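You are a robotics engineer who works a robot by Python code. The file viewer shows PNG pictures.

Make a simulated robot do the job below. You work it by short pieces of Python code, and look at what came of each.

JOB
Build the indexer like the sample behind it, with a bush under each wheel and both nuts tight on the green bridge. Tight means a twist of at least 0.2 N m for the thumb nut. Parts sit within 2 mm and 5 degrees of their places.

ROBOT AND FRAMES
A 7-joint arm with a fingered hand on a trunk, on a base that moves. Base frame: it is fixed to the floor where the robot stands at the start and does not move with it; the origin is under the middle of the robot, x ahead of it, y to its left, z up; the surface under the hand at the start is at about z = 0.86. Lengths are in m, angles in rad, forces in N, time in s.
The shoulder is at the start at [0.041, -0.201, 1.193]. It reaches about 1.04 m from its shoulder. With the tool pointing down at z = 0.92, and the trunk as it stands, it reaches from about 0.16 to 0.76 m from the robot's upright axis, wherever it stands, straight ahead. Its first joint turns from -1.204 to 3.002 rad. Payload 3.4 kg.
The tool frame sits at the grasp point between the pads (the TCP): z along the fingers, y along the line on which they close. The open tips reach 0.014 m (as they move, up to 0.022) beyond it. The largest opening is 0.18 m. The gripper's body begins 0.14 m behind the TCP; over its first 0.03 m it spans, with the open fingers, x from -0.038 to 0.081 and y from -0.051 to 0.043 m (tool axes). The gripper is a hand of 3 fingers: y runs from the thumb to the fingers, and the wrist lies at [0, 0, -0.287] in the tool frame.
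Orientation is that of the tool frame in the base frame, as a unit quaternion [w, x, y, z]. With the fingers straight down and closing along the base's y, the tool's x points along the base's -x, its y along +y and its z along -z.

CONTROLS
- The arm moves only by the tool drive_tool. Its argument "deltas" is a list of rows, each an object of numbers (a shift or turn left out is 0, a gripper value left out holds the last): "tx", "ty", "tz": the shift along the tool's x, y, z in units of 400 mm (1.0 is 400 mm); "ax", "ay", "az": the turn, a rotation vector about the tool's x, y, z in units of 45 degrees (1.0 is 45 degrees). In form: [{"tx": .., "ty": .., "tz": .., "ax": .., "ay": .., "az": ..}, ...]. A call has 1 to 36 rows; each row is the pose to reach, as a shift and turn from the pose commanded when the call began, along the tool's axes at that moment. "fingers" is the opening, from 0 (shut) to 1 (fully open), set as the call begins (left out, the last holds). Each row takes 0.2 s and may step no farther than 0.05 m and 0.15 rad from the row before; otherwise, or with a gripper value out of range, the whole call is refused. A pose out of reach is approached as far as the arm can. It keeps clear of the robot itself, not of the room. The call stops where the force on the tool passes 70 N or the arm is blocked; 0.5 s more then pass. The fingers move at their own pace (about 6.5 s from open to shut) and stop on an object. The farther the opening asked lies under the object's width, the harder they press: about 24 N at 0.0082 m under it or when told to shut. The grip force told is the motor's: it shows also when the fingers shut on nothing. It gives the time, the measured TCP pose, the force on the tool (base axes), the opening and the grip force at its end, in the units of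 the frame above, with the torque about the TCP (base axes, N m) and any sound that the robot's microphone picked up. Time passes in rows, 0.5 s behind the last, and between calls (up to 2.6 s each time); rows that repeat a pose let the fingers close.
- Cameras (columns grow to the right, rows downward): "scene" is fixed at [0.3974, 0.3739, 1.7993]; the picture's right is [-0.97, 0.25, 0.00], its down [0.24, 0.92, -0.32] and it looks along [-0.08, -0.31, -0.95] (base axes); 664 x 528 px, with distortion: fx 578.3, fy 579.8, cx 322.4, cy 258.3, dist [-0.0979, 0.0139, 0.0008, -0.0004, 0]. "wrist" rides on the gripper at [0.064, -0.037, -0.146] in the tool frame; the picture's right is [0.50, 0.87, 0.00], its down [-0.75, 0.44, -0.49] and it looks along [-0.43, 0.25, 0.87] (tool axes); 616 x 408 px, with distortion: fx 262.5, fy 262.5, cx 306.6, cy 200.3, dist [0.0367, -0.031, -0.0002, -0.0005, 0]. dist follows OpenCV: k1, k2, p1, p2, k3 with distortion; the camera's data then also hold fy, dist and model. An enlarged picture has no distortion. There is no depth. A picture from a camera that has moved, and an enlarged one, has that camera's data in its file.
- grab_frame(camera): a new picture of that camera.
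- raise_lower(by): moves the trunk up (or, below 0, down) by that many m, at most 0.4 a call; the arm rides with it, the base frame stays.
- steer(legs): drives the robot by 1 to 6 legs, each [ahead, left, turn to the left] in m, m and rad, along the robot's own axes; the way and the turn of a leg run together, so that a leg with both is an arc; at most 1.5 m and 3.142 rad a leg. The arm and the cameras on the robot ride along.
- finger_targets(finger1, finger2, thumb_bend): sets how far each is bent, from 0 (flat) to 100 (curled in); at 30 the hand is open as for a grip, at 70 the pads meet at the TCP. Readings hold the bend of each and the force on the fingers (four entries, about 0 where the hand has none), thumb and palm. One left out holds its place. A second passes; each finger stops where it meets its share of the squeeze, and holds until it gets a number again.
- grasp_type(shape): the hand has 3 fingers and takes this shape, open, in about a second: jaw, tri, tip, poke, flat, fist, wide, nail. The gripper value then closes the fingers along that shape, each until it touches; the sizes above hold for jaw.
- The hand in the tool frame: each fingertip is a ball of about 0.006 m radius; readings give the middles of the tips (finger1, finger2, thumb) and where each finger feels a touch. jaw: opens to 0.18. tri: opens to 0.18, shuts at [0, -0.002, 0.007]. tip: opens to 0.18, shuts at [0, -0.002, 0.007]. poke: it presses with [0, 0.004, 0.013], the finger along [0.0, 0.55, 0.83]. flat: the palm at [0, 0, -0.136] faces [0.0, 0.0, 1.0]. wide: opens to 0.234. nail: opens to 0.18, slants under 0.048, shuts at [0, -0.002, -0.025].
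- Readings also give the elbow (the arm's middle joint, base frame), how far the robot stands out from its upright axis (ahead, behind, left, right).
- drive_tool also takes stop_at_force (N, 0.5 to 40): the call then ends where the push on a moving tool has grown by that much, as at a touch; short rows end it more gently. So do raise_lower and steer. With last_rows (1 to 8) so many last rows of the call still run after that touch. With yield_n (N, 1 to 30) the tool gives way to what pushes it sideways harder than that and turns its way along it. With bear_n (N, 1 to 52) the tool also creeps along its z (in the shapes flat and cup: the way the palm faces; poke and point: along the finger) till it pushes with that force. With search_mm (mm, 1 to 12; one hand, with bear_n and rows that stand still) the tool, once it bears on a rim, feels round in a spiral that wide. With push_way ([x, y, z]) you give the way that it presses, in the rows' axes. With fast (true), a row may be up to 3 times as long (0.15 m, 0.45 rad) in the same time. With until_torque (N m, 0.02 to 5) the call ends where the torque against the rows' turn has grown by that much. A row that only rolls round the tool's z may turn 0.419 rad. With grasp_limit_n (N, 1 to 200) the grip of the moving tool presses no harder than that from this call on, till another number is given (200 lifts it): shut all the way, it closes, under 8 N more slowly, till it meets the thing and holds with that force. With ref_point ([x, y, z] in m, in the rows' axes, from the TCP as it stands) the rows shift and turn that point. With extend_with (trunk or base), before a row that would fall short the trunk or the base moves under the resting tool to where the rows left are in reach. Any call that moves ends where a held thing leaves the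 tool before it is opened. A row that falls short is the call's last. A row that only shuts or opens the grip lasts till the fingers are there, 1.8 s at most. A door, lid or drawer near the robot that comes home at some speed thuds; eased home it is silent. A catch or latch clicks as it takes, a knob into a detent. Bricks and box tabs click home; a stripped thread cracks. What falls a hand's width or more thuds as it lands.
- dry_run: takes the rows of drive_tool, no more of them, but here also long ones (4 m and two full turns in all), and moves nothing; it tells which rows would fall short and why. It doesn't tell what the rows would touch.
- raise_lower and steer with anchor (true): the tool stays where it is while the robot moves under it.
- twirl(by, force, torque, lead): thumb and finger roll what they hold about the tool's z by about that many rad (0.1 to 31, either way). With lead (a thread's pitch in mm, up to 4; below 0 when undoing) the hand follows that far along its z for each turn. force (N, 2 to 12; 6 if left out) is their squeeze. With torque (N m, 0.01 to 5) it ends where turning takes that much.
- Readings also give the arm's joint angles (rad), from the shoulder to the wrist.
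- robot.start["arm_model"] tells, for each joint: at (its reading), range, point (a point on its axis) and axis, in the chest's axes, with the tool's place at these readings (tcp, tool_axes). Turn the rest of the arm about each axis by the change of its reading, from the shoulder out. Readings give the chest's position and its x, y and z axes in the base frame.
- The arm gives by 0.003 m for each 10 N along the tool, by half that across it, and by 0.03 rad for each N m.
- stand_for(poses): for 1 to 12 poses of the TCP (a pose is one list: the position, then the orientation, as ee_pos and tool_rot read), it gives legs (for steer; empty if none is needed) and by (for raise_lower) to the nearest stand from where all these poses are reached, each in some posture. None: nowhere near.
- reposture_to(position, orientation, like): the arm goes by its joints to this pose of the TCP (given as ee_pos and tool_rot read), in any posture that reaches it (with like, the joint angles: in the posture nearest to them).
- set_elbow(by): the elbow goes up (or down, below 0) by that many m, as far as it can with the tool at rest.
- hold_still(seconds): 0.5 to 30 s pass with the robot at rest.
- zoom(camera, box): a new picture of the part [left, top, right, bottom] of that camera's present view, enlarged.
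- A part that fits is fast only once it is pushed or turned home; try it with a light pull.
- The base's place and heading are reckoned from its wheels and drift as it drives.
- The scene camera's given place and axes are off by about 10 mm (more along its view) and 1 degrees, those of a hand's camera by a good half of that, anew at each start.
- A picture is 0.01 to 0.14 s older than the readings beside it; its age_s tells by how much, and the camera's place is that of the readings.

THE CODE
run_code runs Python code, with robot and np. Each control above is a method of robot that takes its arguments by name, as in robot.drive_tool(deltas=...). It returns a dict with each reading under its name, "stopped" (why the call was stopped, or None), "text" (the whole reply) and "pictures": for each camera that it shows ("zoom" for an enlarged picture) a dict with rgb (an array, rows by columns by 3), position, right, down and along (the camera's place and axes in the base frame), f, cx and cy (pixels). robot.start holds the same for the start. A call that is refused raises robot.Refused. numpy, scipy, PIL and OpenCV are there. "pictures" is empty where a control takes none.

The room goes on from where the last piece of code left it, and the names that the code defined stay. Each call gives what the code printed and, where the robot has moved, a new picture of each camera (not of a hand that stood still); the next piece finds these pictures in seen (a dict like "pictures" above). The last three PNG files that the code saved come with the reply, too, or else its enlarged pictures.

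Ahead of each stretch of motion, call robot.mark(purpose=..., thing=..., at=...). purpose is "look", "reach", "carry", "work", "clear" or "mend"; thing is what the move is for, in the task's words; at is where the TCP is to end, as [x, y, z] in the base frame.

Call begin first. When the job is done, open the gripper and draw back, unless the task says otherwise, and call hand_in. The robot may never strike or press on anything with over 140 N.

Request:
begin()

```text
The code runs in /workdir/runs/start0.
clock: 0.0
ee_pos: [0.4375, -0.0761, 1.1354]
tool_rot: [0.0, 0.0, 1.0, 0.001]
wrist_force: [0.1, 0.5, -0.5]
torque: [0.01, -0.02, -0.01]
finger_gap: 0.1798
gripper_force: 0.0
shape: jaw
bend: [30.0, 30.0, 30.0]
finger forces: [0.0, 0.1, 0.0, 0.0, 0.0, 0.1]
fingertips: [[0.0828, 0.0485, 0.0065], [-0.0829, 0.0481, 0.007], [0.0003, -0.0963, 0.007]]
joint angles: [1.848, 0.581, -1.215, 1.756, -1.299, 1.991, 2.834]
elbow: [0.3717, -0.3861, 1.2743]
trunk travel left (down, up): [-0.3, 0.242]
robot x, y, heading: [-0.0022, -0.0012, 0.003]
stands out: [0.551, 0.255, 0.237, 0.47]
chest position: [0.026, -0.004, 1.1932]
chest axes: [[0.9972, 0.0003, -0.075], [0.0, 1.0, 0.0035], [0.075, -0.0035, 0.9972]]
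at 0 s; pictures: scene, wrist
```

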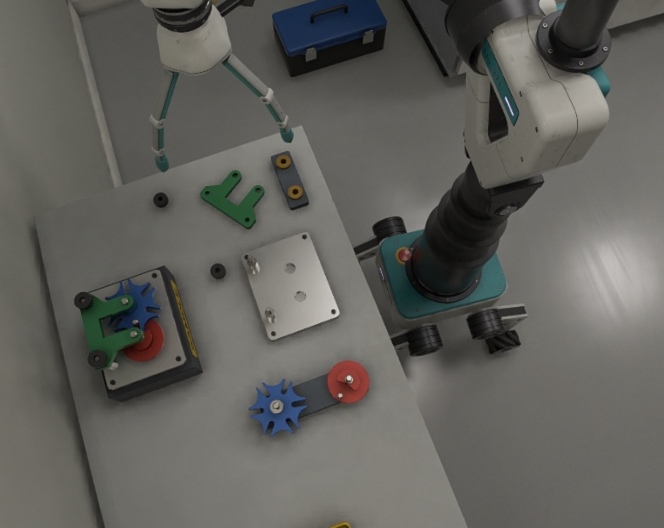

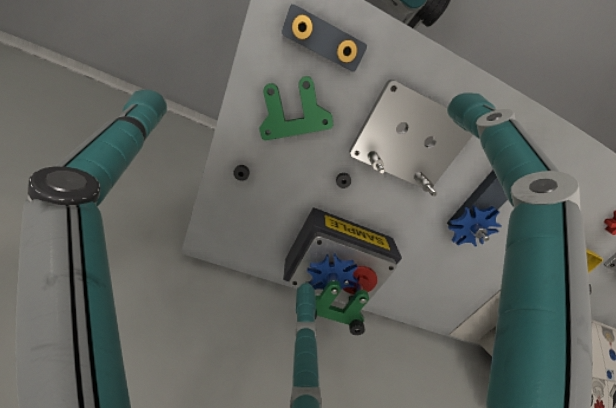

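```python
import json
from PIL import Image
s=robot.start
print({k:v for k,v in s.items() if k not in('pictures','text')})
for c,p in s['pictures'].items():
    print(c,{k:v for k,v in p.items() if k!='rgb'})
def Z(cam,box,name):
    r=robot.zoom(camera=cam,box=box)
    p=r['pictures']['zoom']
    Image.fromarray(np.array(p['rgb']).astype(np.uint8)).save(name+'.png')
    return p
z1=Z('scene',[60,260,210,410],'z1')
print({k:v for k,v in z1.items() if k!='rgb'}, z1['rgb'].shape)
z2=Z('scene',[230,220,350,345],'z2')
z3=Z('scene',[240,340,380,450],'z3')
```

```text
{'stopped': None, 'clock': 0.0, 'ee_pos': [0.4375, -0.0761, 1.1354], 'tool_rot': [0.0, 0.0, 1.0, 0.001], 'wrist_force': [0.1, 0.5, -0.5], 'torque': [0.01, -0.02, -0.01], 'finger_gap': 0.1798, 'gripper_force': 0.0, 'shape': 'jaw', 'bend': [30.0, 30.0, 30.0], 'finger forces': [0.0, 0.1, 0.0, 0.0, 0.0, 0.1], 'fingertips': [[0.0828, 0.0485, 0.0065], [-0.0829, 0.0481, 0.007], [0.0003, -0.0963, 0.007]], 'joint angles': [1.848, 0.581, -1.215, 1.756, -1.299, 1.991, 2.834], 'elbow': [0.3717, -0.3861, 1.2743], 'trunk travel left (down, up)': [-0.3, 0.242], 'robot x, y, heading': [-0.0022, -0.0012, 0.003], 'stands out': [0.551, 0.255, 0.237, 0.47], 'chest position': [0.026, -0.004, 1.1932], 'chest axes': [[0.9972, 0.0003, -0.075], [0.0, 1.0, 0.0035], [0.075, -0.0035, 0.9972]], 'arm_model': {'at': [1.84778, 0.5805, -1.21562, 1.7551, -1.29765, 1.99125, 2.83476], 'range': [[-1.15192, 2.96706], [-0.40143, 2.56563], [-2.56563, 2.56563], [0.03491, 2.51327], [-2.86234, 2.86234], [-2.00713, 2.00713], [-3.00197, 3.00197]], 'point': [[0.0159, -0.1219, 0.0008], [0.0159, -0.1968, 0.0011], [0.1086, -0.2601, 0.028], [0.3378, -0.3824, 0.1061], [0.3932, -0.2959, 0.1643], [0.3891, -0.0651, 0.2615], [0.3934, -0.0654, 0.2066]], 'axis': [[-0.0003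, -1.0, 0.0035], [0.2767, -0.0034, -0.9609], [0.8034, -0.5479, 0.2333], [-0.4428, -0.2878, 0.8492], [0.2441, 0.8726, 0.423], [-0.9502, 0.3024, -0.0754], [0.0772, -0.006, -0.997]], 'slides': [False, False, False, False, False, False, False], 'tcp': [0.4113, -0.0668, -0.0249], 'tool_axes': [[-0.997, 0.0003, -0.0772], [0.0008, 1.0, -0.0059], [0.0772, -0.006, -0.997]]}}
scene {'position': array([0.3974, 0.3739, 1.7993]), 'right': array([-0.9686,  0.2485,  0.    ]), 'down': array([ 0.2358,  0.9191, -0.3158]), 'along': array([-0.0785, -0.3058, -0.9488]), 'f': 578.3, 'cx': 322.4, 'cy': 258.3, 'fy': 579.8, 'dist': array([-0.0979,  0.0139,  0.0008, -0.0004,  0.    ]), 'model': 'radial', 'age_s': 0.055}
wrist {'position': array([ 0.3743, -0.1115,  1.2819]), 'right': array([-0.4999,  0.8661,  0.0011]), 'down': array([0.7547, 0.4351, 0.4909]), 'along': array([ 0.4247,  0.2462, -0.8712]), 'f': 262.5, 'cx': 306.6, 'cy': 200.3, 'fy': 262.5, 'dist': array([ 0.0367, -0.031 , -0.0002, -0.0005,  0.    ]), 'model': 'radial', 'age_s': 0.03}
{'position': array([0.3974, 0.3739, 1.7993]), 'right': array([-0.9686,  0.2485,  0.    ]), 'down': array([ 0.2358,  0.9191, -0.3158]), 'along': array([-0.0785, -0.3058, -0.9488]), 'f': 1971.1, 'cx': 983.3, 'cy': -5.8, 'age_s': 0.055} (524, 664, 3)
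at 0 s; pictures: z1.png, z2.png, z3.png
```

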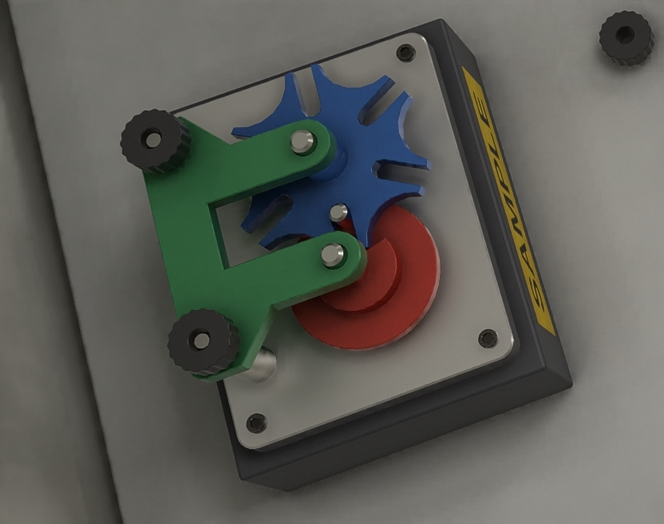

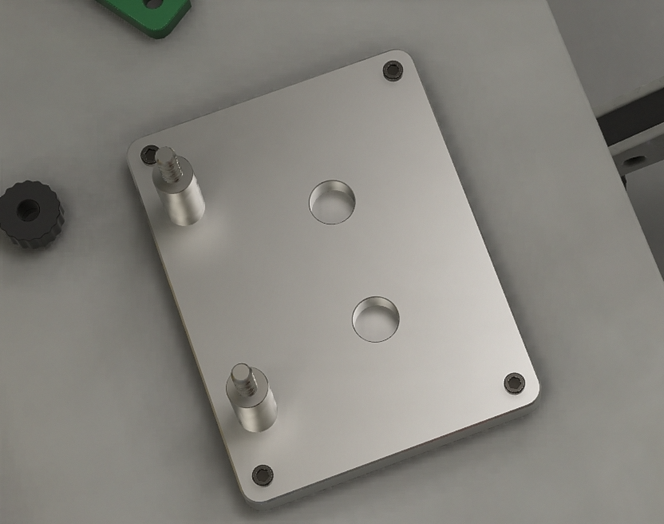

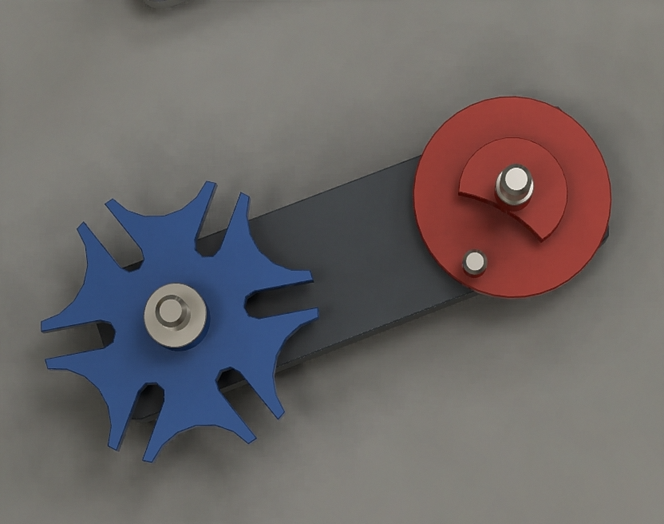

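```python
z4=Z('scene',[190,140,320,240],'z4')
z5=Z('wrist',[270,200,420,345],'z5')
z6=Z('wrist',[420,160,530,260],'z6')
```

```text
at 0 s; pictures: z4.png, z5.png, z6.png
```

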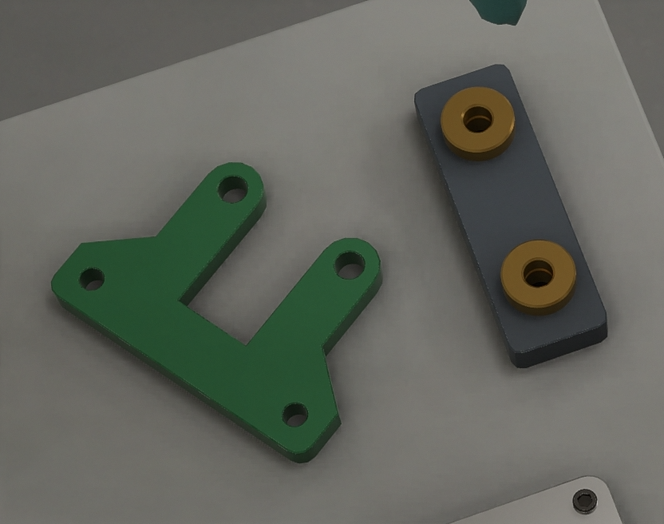

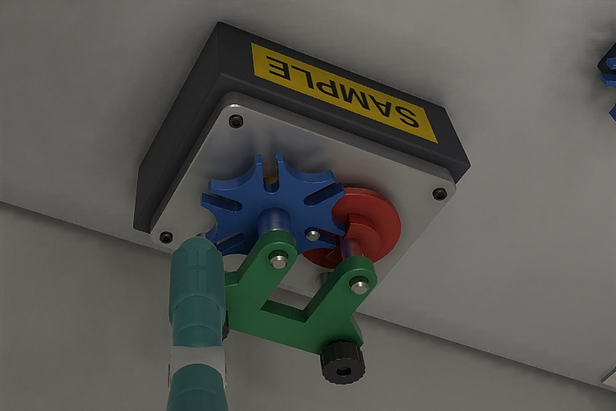

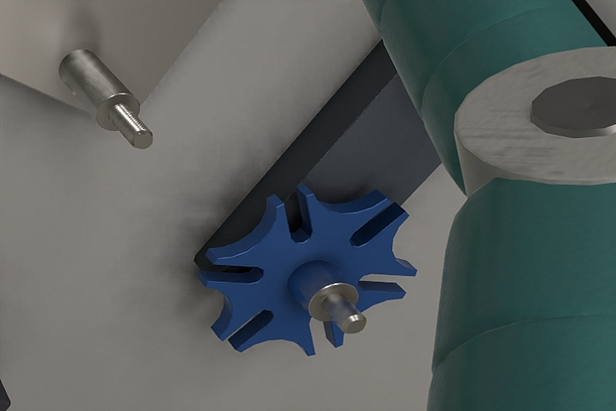

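```python
z7=Z('wrist',[270,0,380,85],'z7')
z8=Z('wrist',[335,70,475,205],'z8')
z9=Z('wrist',[220,65,365,200],'z9')
```

```text
at 0 s; pictures: z7.png, z8.png, z9.png
```

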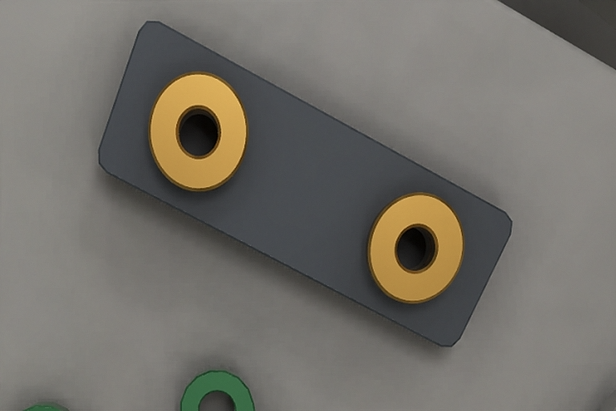

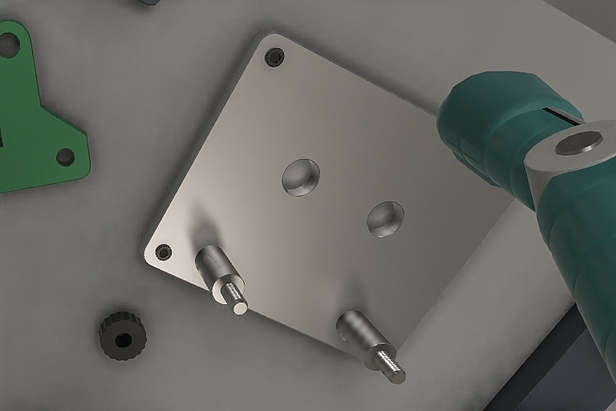

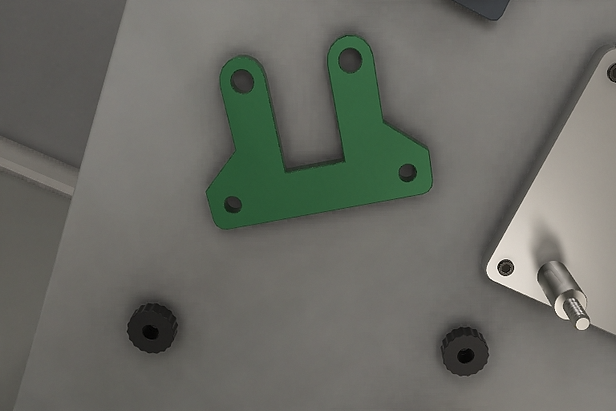

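```python
import cv2, pickle, os
from scipy.spatial.transform import Rotation as Rot
PIC={}
def Z(cam,box,name,save=True):
    r=robot.zoom(camera=cam,box=[int(b) for b in box])
    p=dict(r['pictures']['zoom']); p['cam']=cam
    p['rgb']=np.array(p['rgb']).astype(np.uint8)
    p['rd']={k:v for k,v in r.items() if k not in('pictures','text')}
    PIC[name]=p
    if save: Image.fromarray(p['rgb']).save(name+'.png')
    return p
def ZC(cam,u,v,w,name,save=True):
    h=w*(528/664 if cam=='scene' else 408/616)
    return Z(cam,[round(u-w/2),round(v-h/2),round(u+w/2),round(v+h/2)],name,save)
a=ZC('scene',135,322,100,'s_sample')
print(a['rd'])
a=ZC('wrist',343,285,100,'w_sample')
a=ZC('wrist',350,275,50,'w_sample2')
print({k:v for k,v in a.items() if k not in('rgb','rd')})
```

```text
{'stopped': None, '6.39 times; it has an f, cx and cy of its own': ''}
{'position': array([ 0.3743, -0.1115,  1.2819]), 'right': array([-0.4999,  0.8661,  0.0011]), 'down': array([0.7547, 0.4351, 0.4909]), 'along': array([ 0.4247,  0.2462, -0.8712]), 'f': 2873.1, 'cx': -165.6, 'cy': -609.7, 'age_s': 0.03, 'cam': 'wrist'}
at 0 s; pictures: s_sample.png, w_sample.png, w_sample2.png
```

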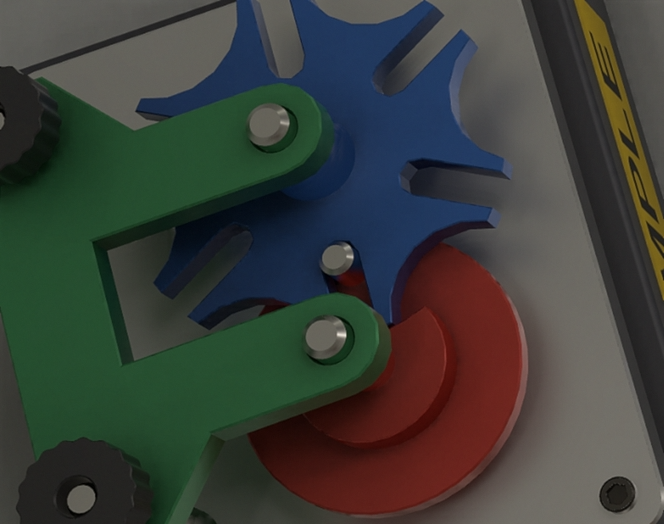

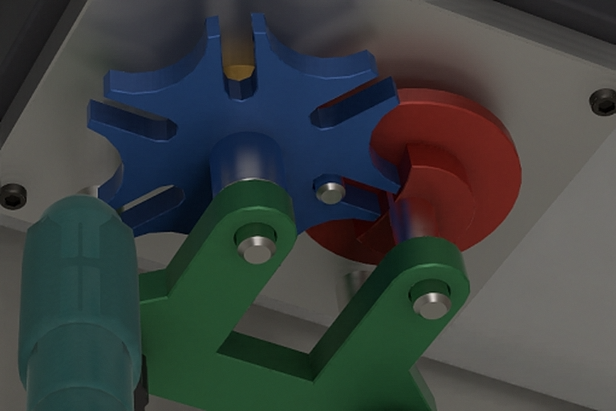

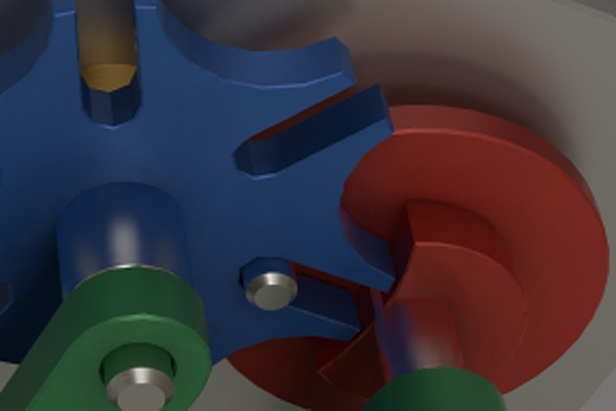

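```python
def ray(p,u,v):
    x=(u-p['cx'])/p['f']; y=(v-p['cy'])/p.get('fy',p['f'])
    if 'dist' in p:
        K=np.array([[p['f'],0,p['cx']],[0,p['fy'],p['cy']],[0,0,1]])
        x,y=cv2.undistortPoints(np.array([[[u,v]]],float),K,np.array(p['dist']))[0,0]
    d=x*np.array(p['right'])+y*np.array(p['down'])+np.array(p['along'])
    return np.array(p['position']),d/np.linalg.norm(d)
def tri(rs):
    A=np.zeros((3,3));b=np.zeros(3)
    for o,d in rs:
        M=np.eye(3)-np.outer(d,d);A+=M;b+=M@o
    X=np.linalg.solve(A,b)
    return X,[ (np.eye(3)-np.outer(d,d))@(X-o) for o,d in rs]
def onz(p,u,v,z):
    o,d=ray(p,u,v); return o+d*(z-o[2])/d[2]
np.set_printoptions(precision=4,suppress=True,linewidth=150)
F={'screwA':[(z2,392,70),(z8,274,57)],'screwB':[(z2,150,154),(z8,163,252)],
'hole1':[(z2,332,202),(z8,300,177)],'hole2':[(z2,376,319),(z8,385,219)],
'stud1':[(z2,165,155),(z8,240,309)],'stud2':[(z2,241,372),(z8,398,377)],
'bush1':[(z4,478,119),(z7,198,131)],'bush2':[(z4,538,273),(z7,415,248)],
'br_a1':[(z4,233,189),(z9,242,81)],'br_a2':[(z4,349,265),(z9,350,60)],'br_s1':[(z4,92,278),(z9,233,204)],'br_s2':[(z4,295,414),(z9,408,172)],
'nut2':[(z2,28,209),(z9,464,355)],
'blue':[(z3,171,311),(z6,353,323)],
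'S_blue':[(z1,302,141),(z5,279,262)],'S_red':[(z1,332,254),(z5,359,287)],'S_pin':[(z1,338,212),(z5,313,236)],
'S_scA':[(z1,405,52),(z5,236,121)],'S_scC':[(z1,487,338),(z5,439,194)]}
for k,v in F.items():
    X,r=tri([ray(*a) for a in v]); print(k,X,r[0]*2000)
```

```text
screwA [0.3459 0.0251 0.8596] [10.9319 -0.101  -0.6251]
screwB [0.4519 0.0356 0.8632] [13.5517 -2.8888  1.7283]
hole1 [0.384  0.0743 0.86  ] [12.4758 -0.967   0.0476]
hole2 [0.3785 0.1271 0.8622] [12.7043 -0.7969 -0.1328]
stud1 [0.4433 0.0609 0.9284] [13.9871 -2.8379  1.639 ]
stud2 [0.4335 0.1511 0.929 ] [13.2288 -2.0287  0.9647]
bush1 [ 0.3472 -0.13    0.8522] [10.5962 -0.1724 -0.529 ]
bush2 [ 0.341  -0.062   0.8589] [10.5905  0.0106 -0.7005]
br_a1 [ 0.4407 -0.1295  0.8478] [14.286  -3.9288  2.6105]
br_a2 [ 0.406  -0.0884  0.8479] [12.9865 -2.0836  1.0385]
br_s1 [ 0.4961 -0.1055  0.8549] [14.5804 -5.9219  4.3888]
br_s2 [ 0.4367 -0.0352  0.8535] [13.5304 -2.8466  1.6915]
nut2 [0.5052 0.0457 0.8646] [14.8634 -4.6541  3.2139]
blue [0.4559 0.2954 0.9197] [13.6601 -2.0969  0.9863]
S_blue [0.6341 0.0982 0.9849] [12.9599 -7.8384  6.256 ]
S_red [0.6293 0.1499 0.9839] [13.4278 -7.1848  5.6314]
S_pin [0.6319 0.1244 0.9553] [13.4169 -7.2902  5.7263]
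S_scA [0.5975 0.0501 0.9297] [13.1141 -6.9695  5.4688]
S_scC [0.5836 0.1905 0.9294] [13.7792 -5.3384  3.9409]
at 0 s; pictures: none, as the robot has not moved
```

```python
a=ZC('scene',290,178,80,'s_bush')
a=ZC('scene',235,268,60,'s_nut2')
a=ZC('scene',222,120,170,'s_fing')
```

```text
at 0 s; pictures: s_bush.png, s_nut2.png, s_fing.png
```

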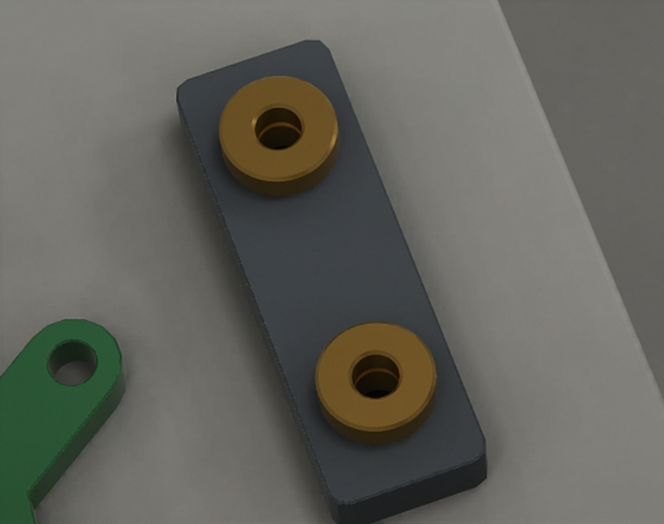

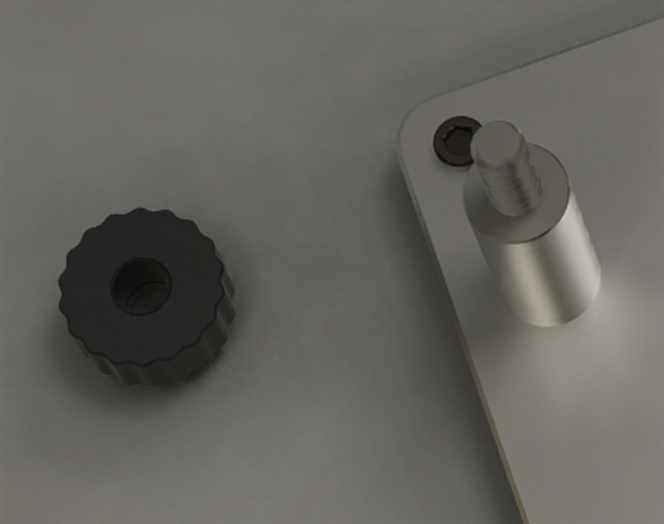

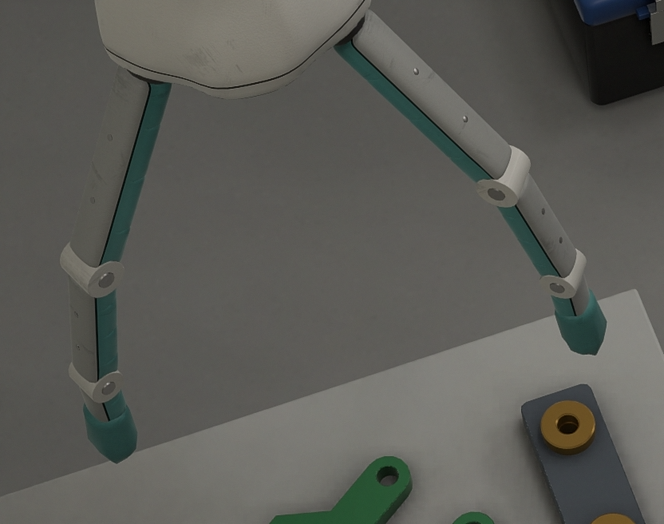

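```python
R0=np.array([[-1,0,0],[0,1,0],[0,0,-1.]])
def Ryaw(deg): return Rot.from_euler('z',deg,degrees=True).as_matrix()@R0
def q2R(q): return Rot.from_quat([q[1],q[2],q[3],q[0]]).as_matrix()
def R2q(R):
    q=Rot.from_matrix(R).as_quat(); return [q[3],q[0],q[1],q[2]]
def yawof(R):
    M=R@R0.T; return np.degrees(np.arctan2(M[1,0]-M[0,1],M[0,0]+M[1,1]))
ST={'r':robot.start}
LOG=[]
def cur():
    r=ST['r']; return np.array(r['ee_pos']),q2R(r['tool_rot'])
def show(r,full=False):
    R=q2R(r['tool_rot'])
    print('t',r['clock'],'stopped',r['stopped'],'pos',r['ee_pos'],'yaw %.2f'%yawof(R),'zax',R[:,2],'F',r['wrist_force'],'T',r['torque'],'gap',r['finger_gap'],'gf',r['gripper_force'])
    print('   tips',r['fingertips'],'ff',r['finger forces'],'bend',r['bend'],'q',r['joint angles'])
    known={'stopped','clock','ee_pos','tool_rot','wrist_force','torque','finger_gap','gripper_force','shape','bend','finger forces','fingertips','joint angles','elbow','trunk travel left (down, up)','robot x, y, heading','stands out','chest position','chest axes','text','pictures'}
    ex={k:v for k,v in r.items() if k not in known}
    if ex: print('   extra',ex)
    if full: print(r['text'])
def upd(r,full=False):
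    ST['r']=r; LOG.append({k:v for k,v in r.items() if k!='pictures'}); show(r,full); return r
def torow(p0,Rc,p,R):
    t=Rc.T@(np.array(p)-p0)/0.4
    a=Rot.from_matrix(Rc.T@R).as_rotvec()/(np.pi/4)
    return dict(tx=float(t[0]),ty=float(t[1]),tz=float(t[2]),ax=float(a[0]),ay=float(a[1]),az=float(a[2]))
def path_rows(pts,R1=None,v=0.03,w=0.12,blend=0.02,rot_span=(0,1),nmin=2):
    """smooth path through pts (corners rounded), eased; v,w = peak step per row"""
    p0,Rc=cur()
    if R1 is None: R1=Rc
    P=[p0]+[np.array(p,float) for p in pts]
    dense=[P[0]]
    for i in range(1,len(P)-1):
        a,b,c=P[i-1],P[i],P[i+1]
        d1=min(blend,np.linalg.norm(b-a)/2);d2=min(blend,np.linalg.norm(c-b)/2)
        s=b+(a-b)/np.linalg.norm(a-b)*d1;e=b+(c-b)/np.linalg.norm(c-b)*d2
        for t in np.linspace(0,1,12): dense.append((1-t)**2*s+2*t*(1-t)*b+t*t*e)
    dense.append(P[-1]);dense=np.array(dense)
    L=np.r_[0,np.cumsum(np.linalg.norm(np.diff(dense,axis=0),axis=1))]
    rv=Rot.from_matrix(Rc.T@R1).as_rotvec()
    n=nmin
    while True:
        u=np.arange(n+1)/n; s=0.5-0.5*np.cos(np.pi*u); s=0.7*s+0.3*u
        pos=np.array([np.interp(s*L[-1],L,dense[:,k]) for k in range(3)]).T
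        sr=np.clip((s-rot_span[0])/(rot_span[1]-rot_span[0]),0,1)
        if (np.linalg.norm(np.diff(pos,axis=0),axis=1).max()<=v and np.diff(sr).max()*np.linalg.norm(rv)<=w) or n>=36: break
        n+=1
    return [torow(p0,Rc,pos[i],Rc@Rot.from_rotvec(rv*sr[i]).as_matrix()) for i in range(1,n+1)]
def go(pts,yaw=None,v=0.03,w=0.12,blend=0.02,rot_span=(0,1),hold=0,nmin=2,R=None,full=False,**kw):
    rows=path_rows(pts,R if R is not None else (None if yaw is None else Ryaw(yaw)),v,w,blend,rot_span,nmin)
    rows+= [rows[-1]]*hold
    return upd(robot.drive_tool(deltas=rows,**kw),full)
p0,Rc=cur()
for pts in ([([0.345,-0.06,0.93],60),([0.345,-0.06,0.87],60),([0.38,0.127,0.92],60),([0.38,0.127,0.87],60)],
            [([0.345,-0.06,0.93],60),([0.33,0.28,0.98],170),([0.33,0.28,0.9],170),([0.38,0.127,0.95],100),([0.38,0.127,0.92],40)]):
    r=robot.dry_run(deltas=[torow(p0,Rc,p,Ryaw(y)) for p,y in pts]); print(r['text'])
```

```text
every row is in reach
fingertips at the last pose, as now bent (base frame): [[0.296, 0.081, 0.864], [0.379, 0.225, 0.864], [0.462, 0.081, 0.864]]
every row is in reach
fingertips at the last pose, as now bent (base frame): [[0.285, 0.113, 0.914], [0.412, 0.219, 0.914], [0.441, 0.056, 0.914]]
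at 0 s; pictures: scene, wrist
```

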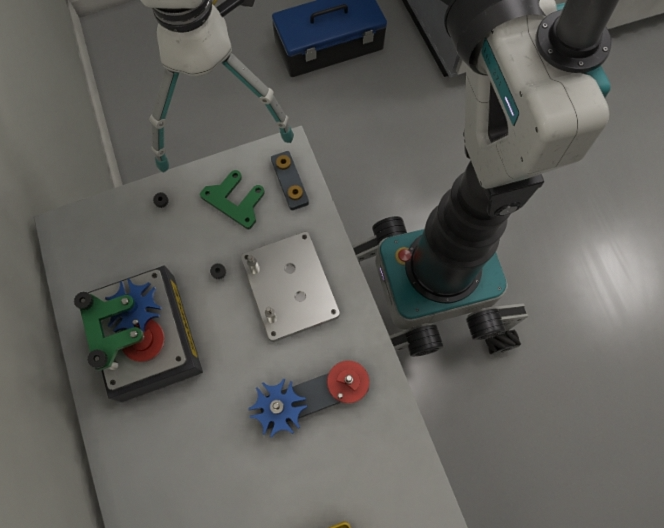

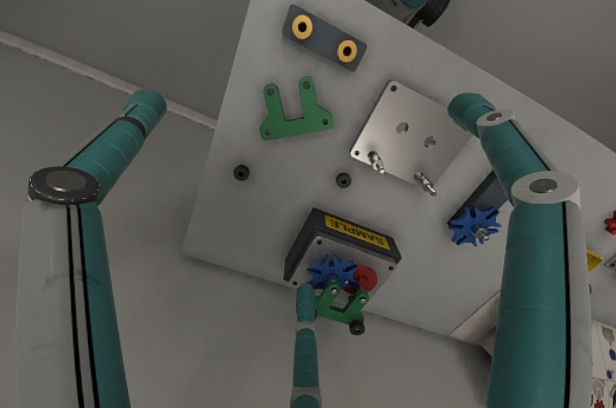

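```python
import time
VIEWS={}
def snap(name,cam,region=None,w=None):
    W,H=(664,528) if cam=='scene' else (616,408)
    w=w or (110 if cam=='scene' else 102); h=round(w*H/W)
    V=VIEWS.setdefault(name,dict(cam=cam,tiles=[],rd={k:v for k,v in ST['r'].items() if k!='pictures'}))
    if 'full' not in V:
        V['full']=robot.grab_frame(camera=cam)['pictures'][cam]
    l,t,r_,b=region or (0,0,W,H)
    l=max(l,0);t=max(t,0);r_=min(r_,W);b=min(b,H)
    nx=max(1,int(np.ceil((r_-l)/w-1e-6)));ny=max(1,int(np.ceil((b-t)/h-1e-6)))
    xs=np.linspace(l,r_-w,nx) if nx>1 else [(l+r_-w)/2]
    ys=np.linspace(t,b-h,ny) if ny>1 else [(t+b-h)/2]
    for y in ys:
        for x in xs:
            x=int(np.clip(round(x),0,W-w));y=int(np.clip(round(y),0,H-h))
            p=dict(robot.zoom(camera=cam,box=[x,y,x+w,y+h])['pictures']['zoom']); p['rgb']=np.array(p['rgb']).astype(np.uint8)
            V['tiles'].append(p)
    return V
t=time.time()
V=snap('S0','scene',(60,110,390,450)); print(len(V['tiles']),time.time()-t)
V=snap('W0','wrist',(215,0,520,340)); print(len(V['tiles']),time.time()-t)
Image.fromarray(V['tiles'][0]['rgb']).save('t.png')
```

```text
12 11.142760753631592
15 23.915225982666016
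at 0 s; pictures: t.png
```

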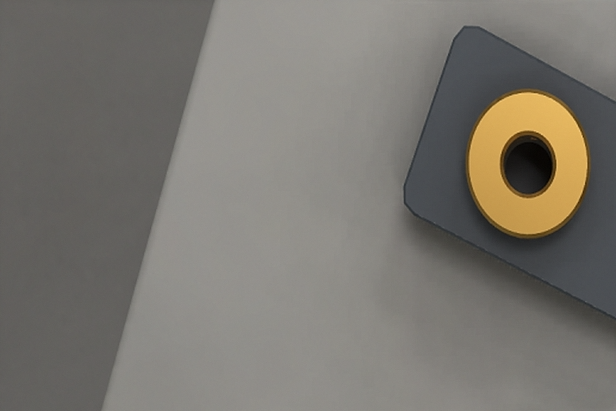

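```python
snap('W0','wrist',(100,70,200,138));snap('W0','wrist',(420,70,520,138))
robot.mark(purpose='reach',thing='bush',at=[0.342,-0.06,0.875])
r=go([[0.37,-0.062,1.01]],yaw=40,v=0.02,w=0.09,fingers=0.26,full=True)
V=snap('W1','wrist')
```

```text
t 3.5 stopped None pos [0.37, -0.0599, 1.0112] yaw 39.99 zax [-0.0012 -0.0026 -1.    ] F [0.8, 0.2, 0.1] T [0.03, 0.02, 0.0] gap 0.0464 gf 0.0
   tips [[0.0259, 0.0149, 0.0066], [-0.0258, 0.0148, 0.0069], [0.0002, -0.0309, 0.0064]] ff [0.0, 0.0, 0.0, 0.1, 0.1, 0.0] bend [60.0, 60.0, 60.0] q [1.843, 0.656, -1.491, 2.089, -1.335, 1.67, 2.325]
   extra {"joints allow a turn about the tool's z of": [0.698, -5.236]}
clock: 3.5
ee_pos: [0.37, -0.0599, 1.0112]
tool_rot: [-0.001, -0.342, 0.94, -0.001]
wrist_force: [0.8, 0.2, 0.1]
torque: [0.03, 0.02, 0.0]
finger_gap: 0.0464
gripper_force: 0.0
shape: jaw
bend: [60.0, 60.0, 60.0]
finger forces: [0.0, 0.0, 0.0, 0.1, 0.1, 0.0]
fingertips: [[0.0259, 0.0149, 0.0066], [-0.0258, 0.0148, 0.0069], [0.0002, -0.0309, 0.0064]]
joint angles: [1.843, 0.656, -1.491, 2.089, -1.335, 1.67, 2.325]
elbow: [0.3596, -0.4099, 1.2593]
joints allow a turn about the tool's z of: [0.698, -5.236]
trunk travel left (down, up): [-0.3, 0.242]
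robot x, y, heading: [-0.0022, -0.0012, 0.003]
stands out: [0.479, 0.255, 0.237, 0.484]
chest position: [0.0258, -0.0041, 1.1941]
chest axes: [[0.9972, 0.0003, -0.0753], [0.0, 1.0, 0.0035], [0.0753, -0.0035, 0.9972]]
at 3 s; pictures: scene, wrist, 092_zoom.png, 093_zoom.png, 094_zoom.png
```

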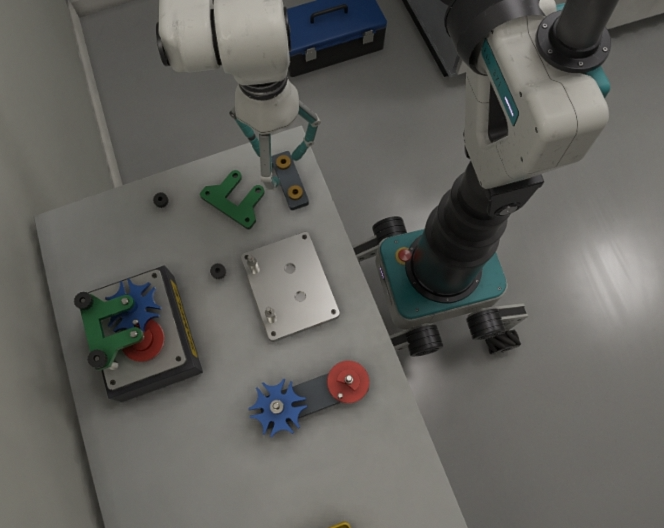

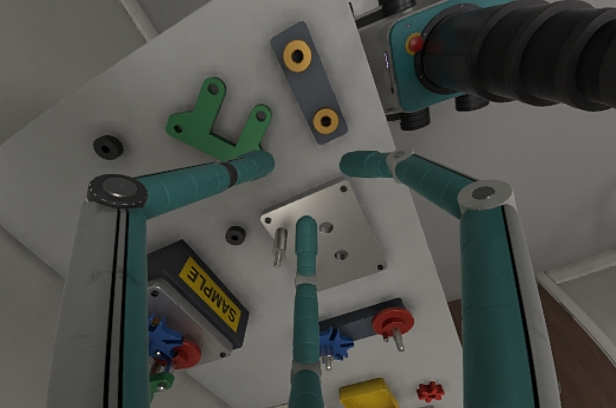

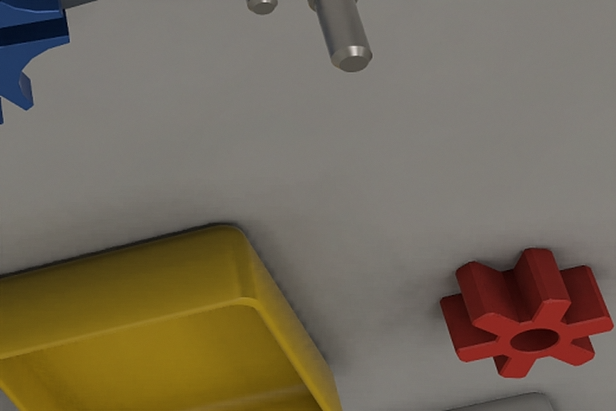

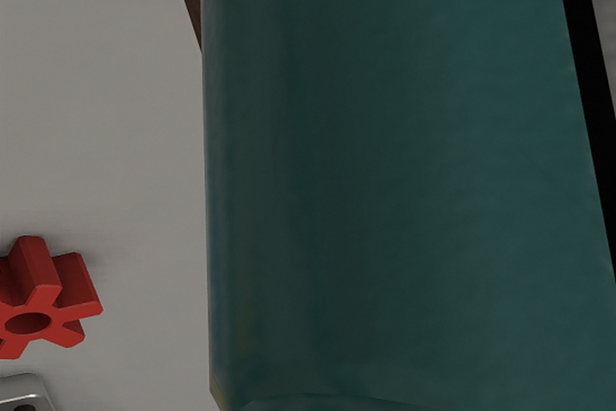

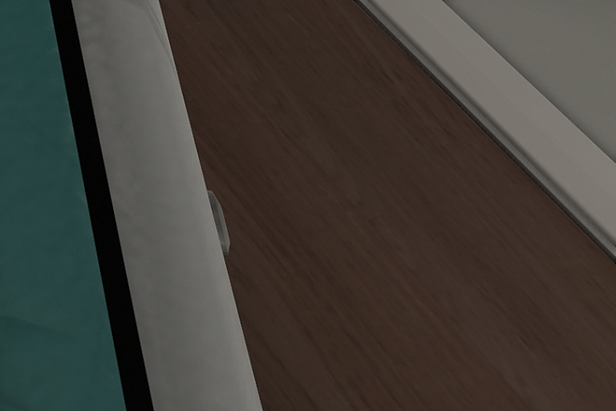

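```python
snap('S1','scene',(220,90,330,200))
CAL={'wrist':np.zeros(6),'scene':np.zeros(6)}
def campose(V,cal=None,adj=True):
    p=V['full']; R=np.array([p['right'],p['down'],p['along']]).T
    U,_,Vt=np.linalg.svd(R);R=U@Vt
    c=CAL[V['cam']] if cal is None else cal
    o=np.array(p['position'])+R@c[:3]; R=R@Rot.from_rotvec(c[3:]).as_matrix()
    if adj and 'adj' in V:
        a=V['adj']; t=np.array(V['rd']['ee_pos']); dR=Rot.from_rotvec(a[3:]).as_matrix()
        o=t+dR@(o-t)+a[:3]; R=dR@R
    return o,R
def proj(V,X,cal=None):
    o,R=campose(V,cal); c=(np.array(X)-o)@R; return c[...,:2]/c[...,2:3]
def back(V,n,z):
    o,R=campose(V); n=np.array(n); d=np.concatenate([n,np.ones(n.shape[:-1]+(1,))],-1)@R.T
    return o+d*((z-o[2])/d[...,2:3])
def topix(V,n):
    p=V['full'];k=p['dist'];x=n[...,0];y=n[...,1];r2=x*x+y*y
    g=1+k[0]*r2+k[1]*r2*r2
    return p['f']*(x*g+2*k[2]*x*y+k[3]*(r2+2*x*x))+p['cx'],p['fy']*(y*g+k[2]*(r2+2*y*y)+2*k[3]*x*y)+p['cy']
def sample(V,n):
    u,v=topix(V,n)
    out=cv2.remap(np.array(V['full']['rgb']).astype(np.float32),u.astype(np.float32),v.astype(np.float32),cv2.INTER_LINEAR)
    for p in V['tiles']:
        u=n[...,0]*p['f']+p['cx'];v=n[...,1]*p['f']+p['cy'];H,W=p['rgb'].shape[:2]
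        m=(u>=0)&(u<=W-1)&(v>=0)&(v<=H-1)
        if m.any():
            s=cv2.remap(p['rgb'].astype(np.float32),u.astype(np.float32),v.astype(np.float32),cv2.INTER_LINEAR); out[m]=s[m]
    return out
def ortho(V,c,size,N=300,grid=None,gain=1.0):
    # picture up = +x, picture left = +y
    if isinstance(V,str): V=VIEWS[V]
    a=(np.arange(N)-(N-1)/2)*size/N
    X=np.stack([c[0]-a[:,None]+0*a[None,:],c[1]-a[None,:]+0*a[:,None],np.full((N,N),c[2])],-1)
    im=np.clip(sample(V,proj(V,X))*gain,0,255).astype(np.uint8).copy()
    return im
def persp(V,c,size,N=600,gain=1.0):
    if isinstance(V,str): V=VIEWS[V]
    o,R=campose(V); n0=proj(V,c); s=size/((np.array(c)-o)@R[:,2])
    a=(np.arange(N)-(N-1)/2)*s/N
    n=np.stack([n0[0]+a[None,:]+0*a[:,None],n0[1]+a[:,None]+0*a[None,:]],-1)
    im=np.clip(sample(V,n)*gain,0,255).astype(np.uint8).copy()
    to=lambda X:(proj(V,X)-n0)*N/s+(N-1)/2
    fr=lambda u,v:n0+(np.array([u,v])-(N-1)/2)*s/N
    return im,to,fr
def save(im,name='o.png'): Image.fromarray(im).save(name)
for i,n in enumerate(['S0','W0','W1']):
    save(ortho(n,[0.47,0.09,0.865],0.56,1000,gain=1.2),'o%d.png'%i)
```

```text
at 3 s; pictures: o0.png, o1.png, o2.png
```

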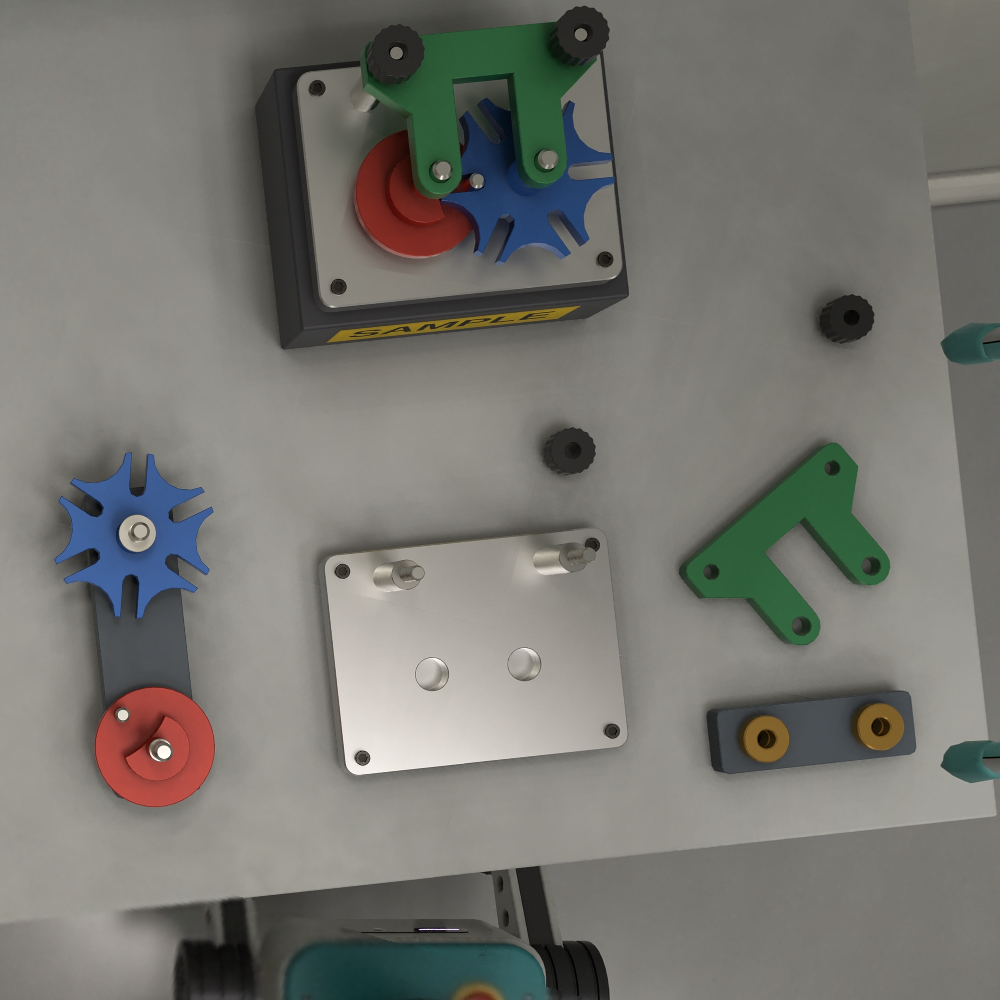

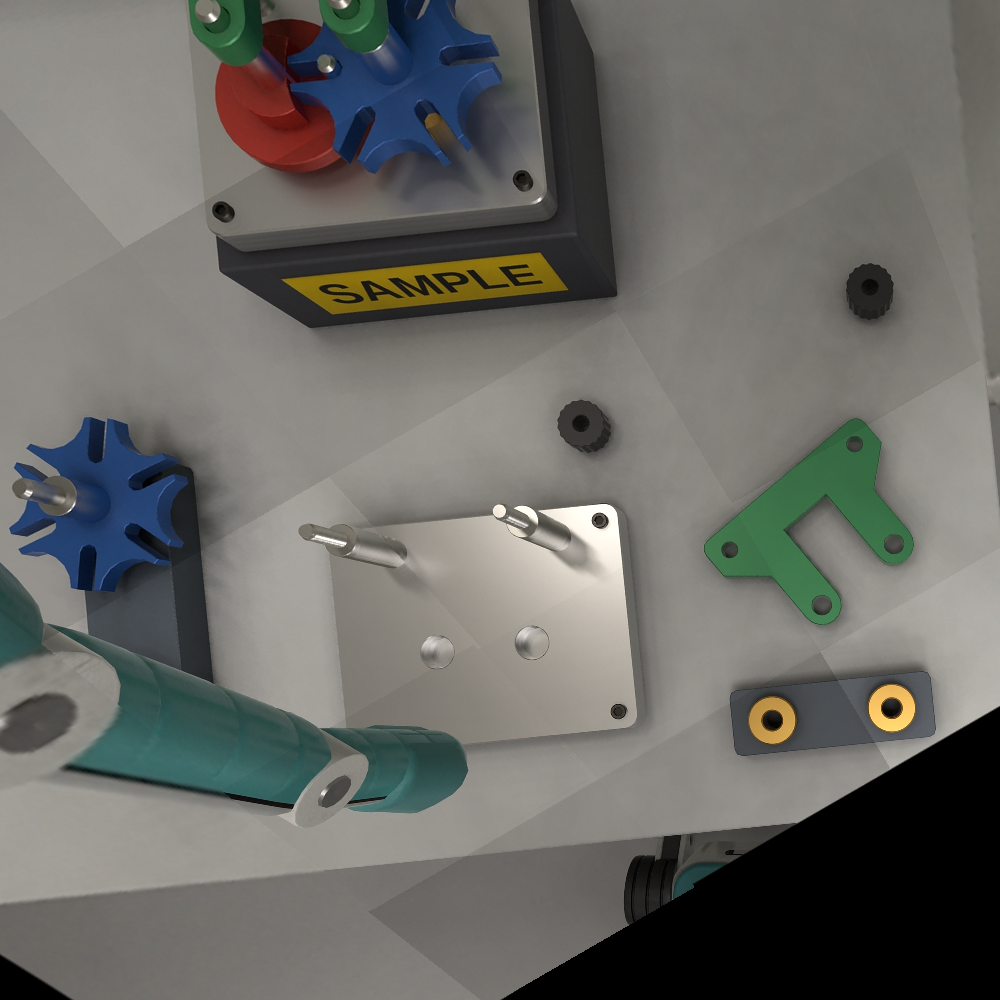

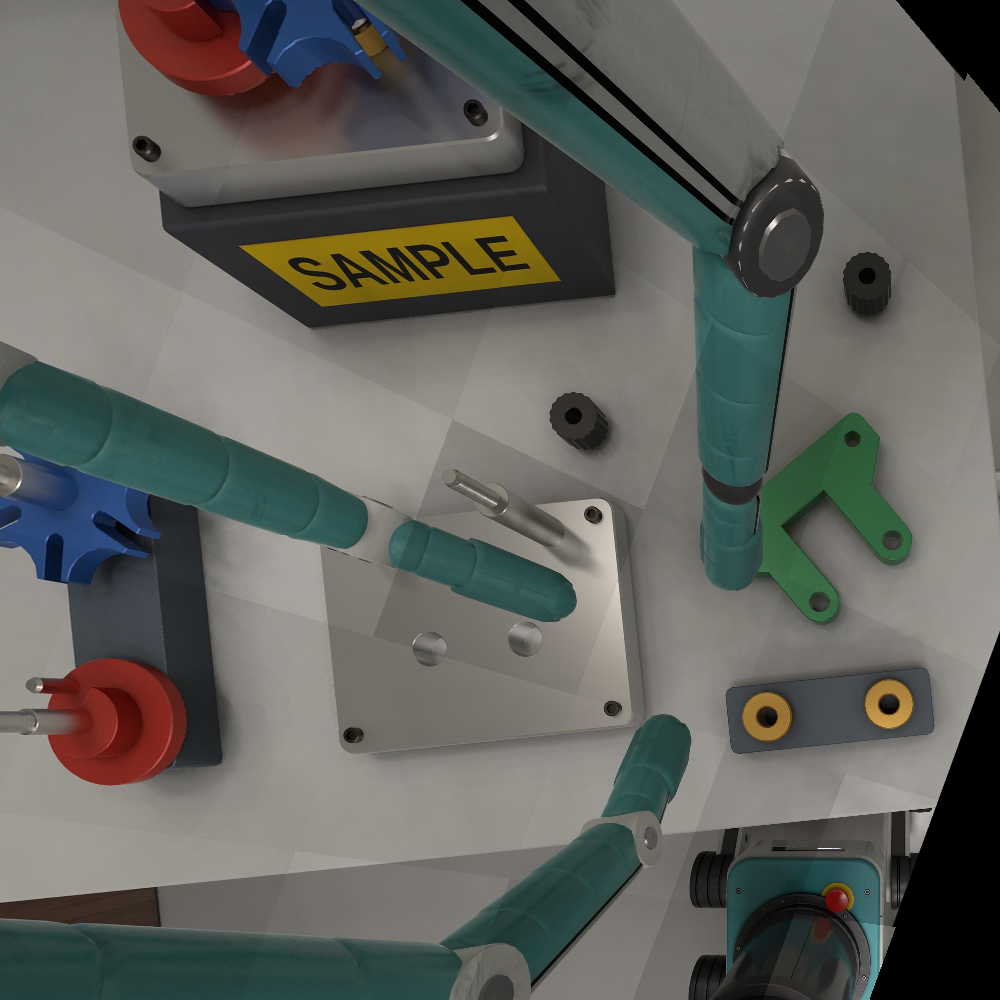

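```python
robot.mark(purpose='reach',thing='bush',at=[0.348,-0.06,0.875])
r=go([[0.348,-0.060,0.925]],yaw=80,v=0.015,w=0.09)
V=snap('W2','wrist',(0,30,510,408))
save(ortho('W2',[0.44,0.05,0.865],0.45,1000,gain=1.2),'o0.png')
save(persp('W2',[0.348,-0.06,0.875],0.12,800)[0],'o1.png')
```

```text
t 6.0 stopped None pos [0.347, -0.0597, 0.9249] yaw 80.02 zax [-0.0039  0.0046 -1.    ] F [0.2, 0.6, 0.4] T [0.02, 0.0, -0.01] gap 0.0464 gf 0.0
   tips [[0.0259, 0.0149, 0.0066], [-0.0258, 0.0148, 0.0069], [0.0002, -0.0309, 0.0064]] ff [0.0, 0.0, 0.1, 0.1, 0.0, 0.0] bend [60.0, 60.0, 60.0] q [1.674, 0.663, -1.541, 2.196, -1.522, 1.597, 1.709]
   extra {"joints allow a turn about the tool's z of": [1.222, -4.712]}
at 6 s; pictures: scene, wrist, o0.png, o1.png
```

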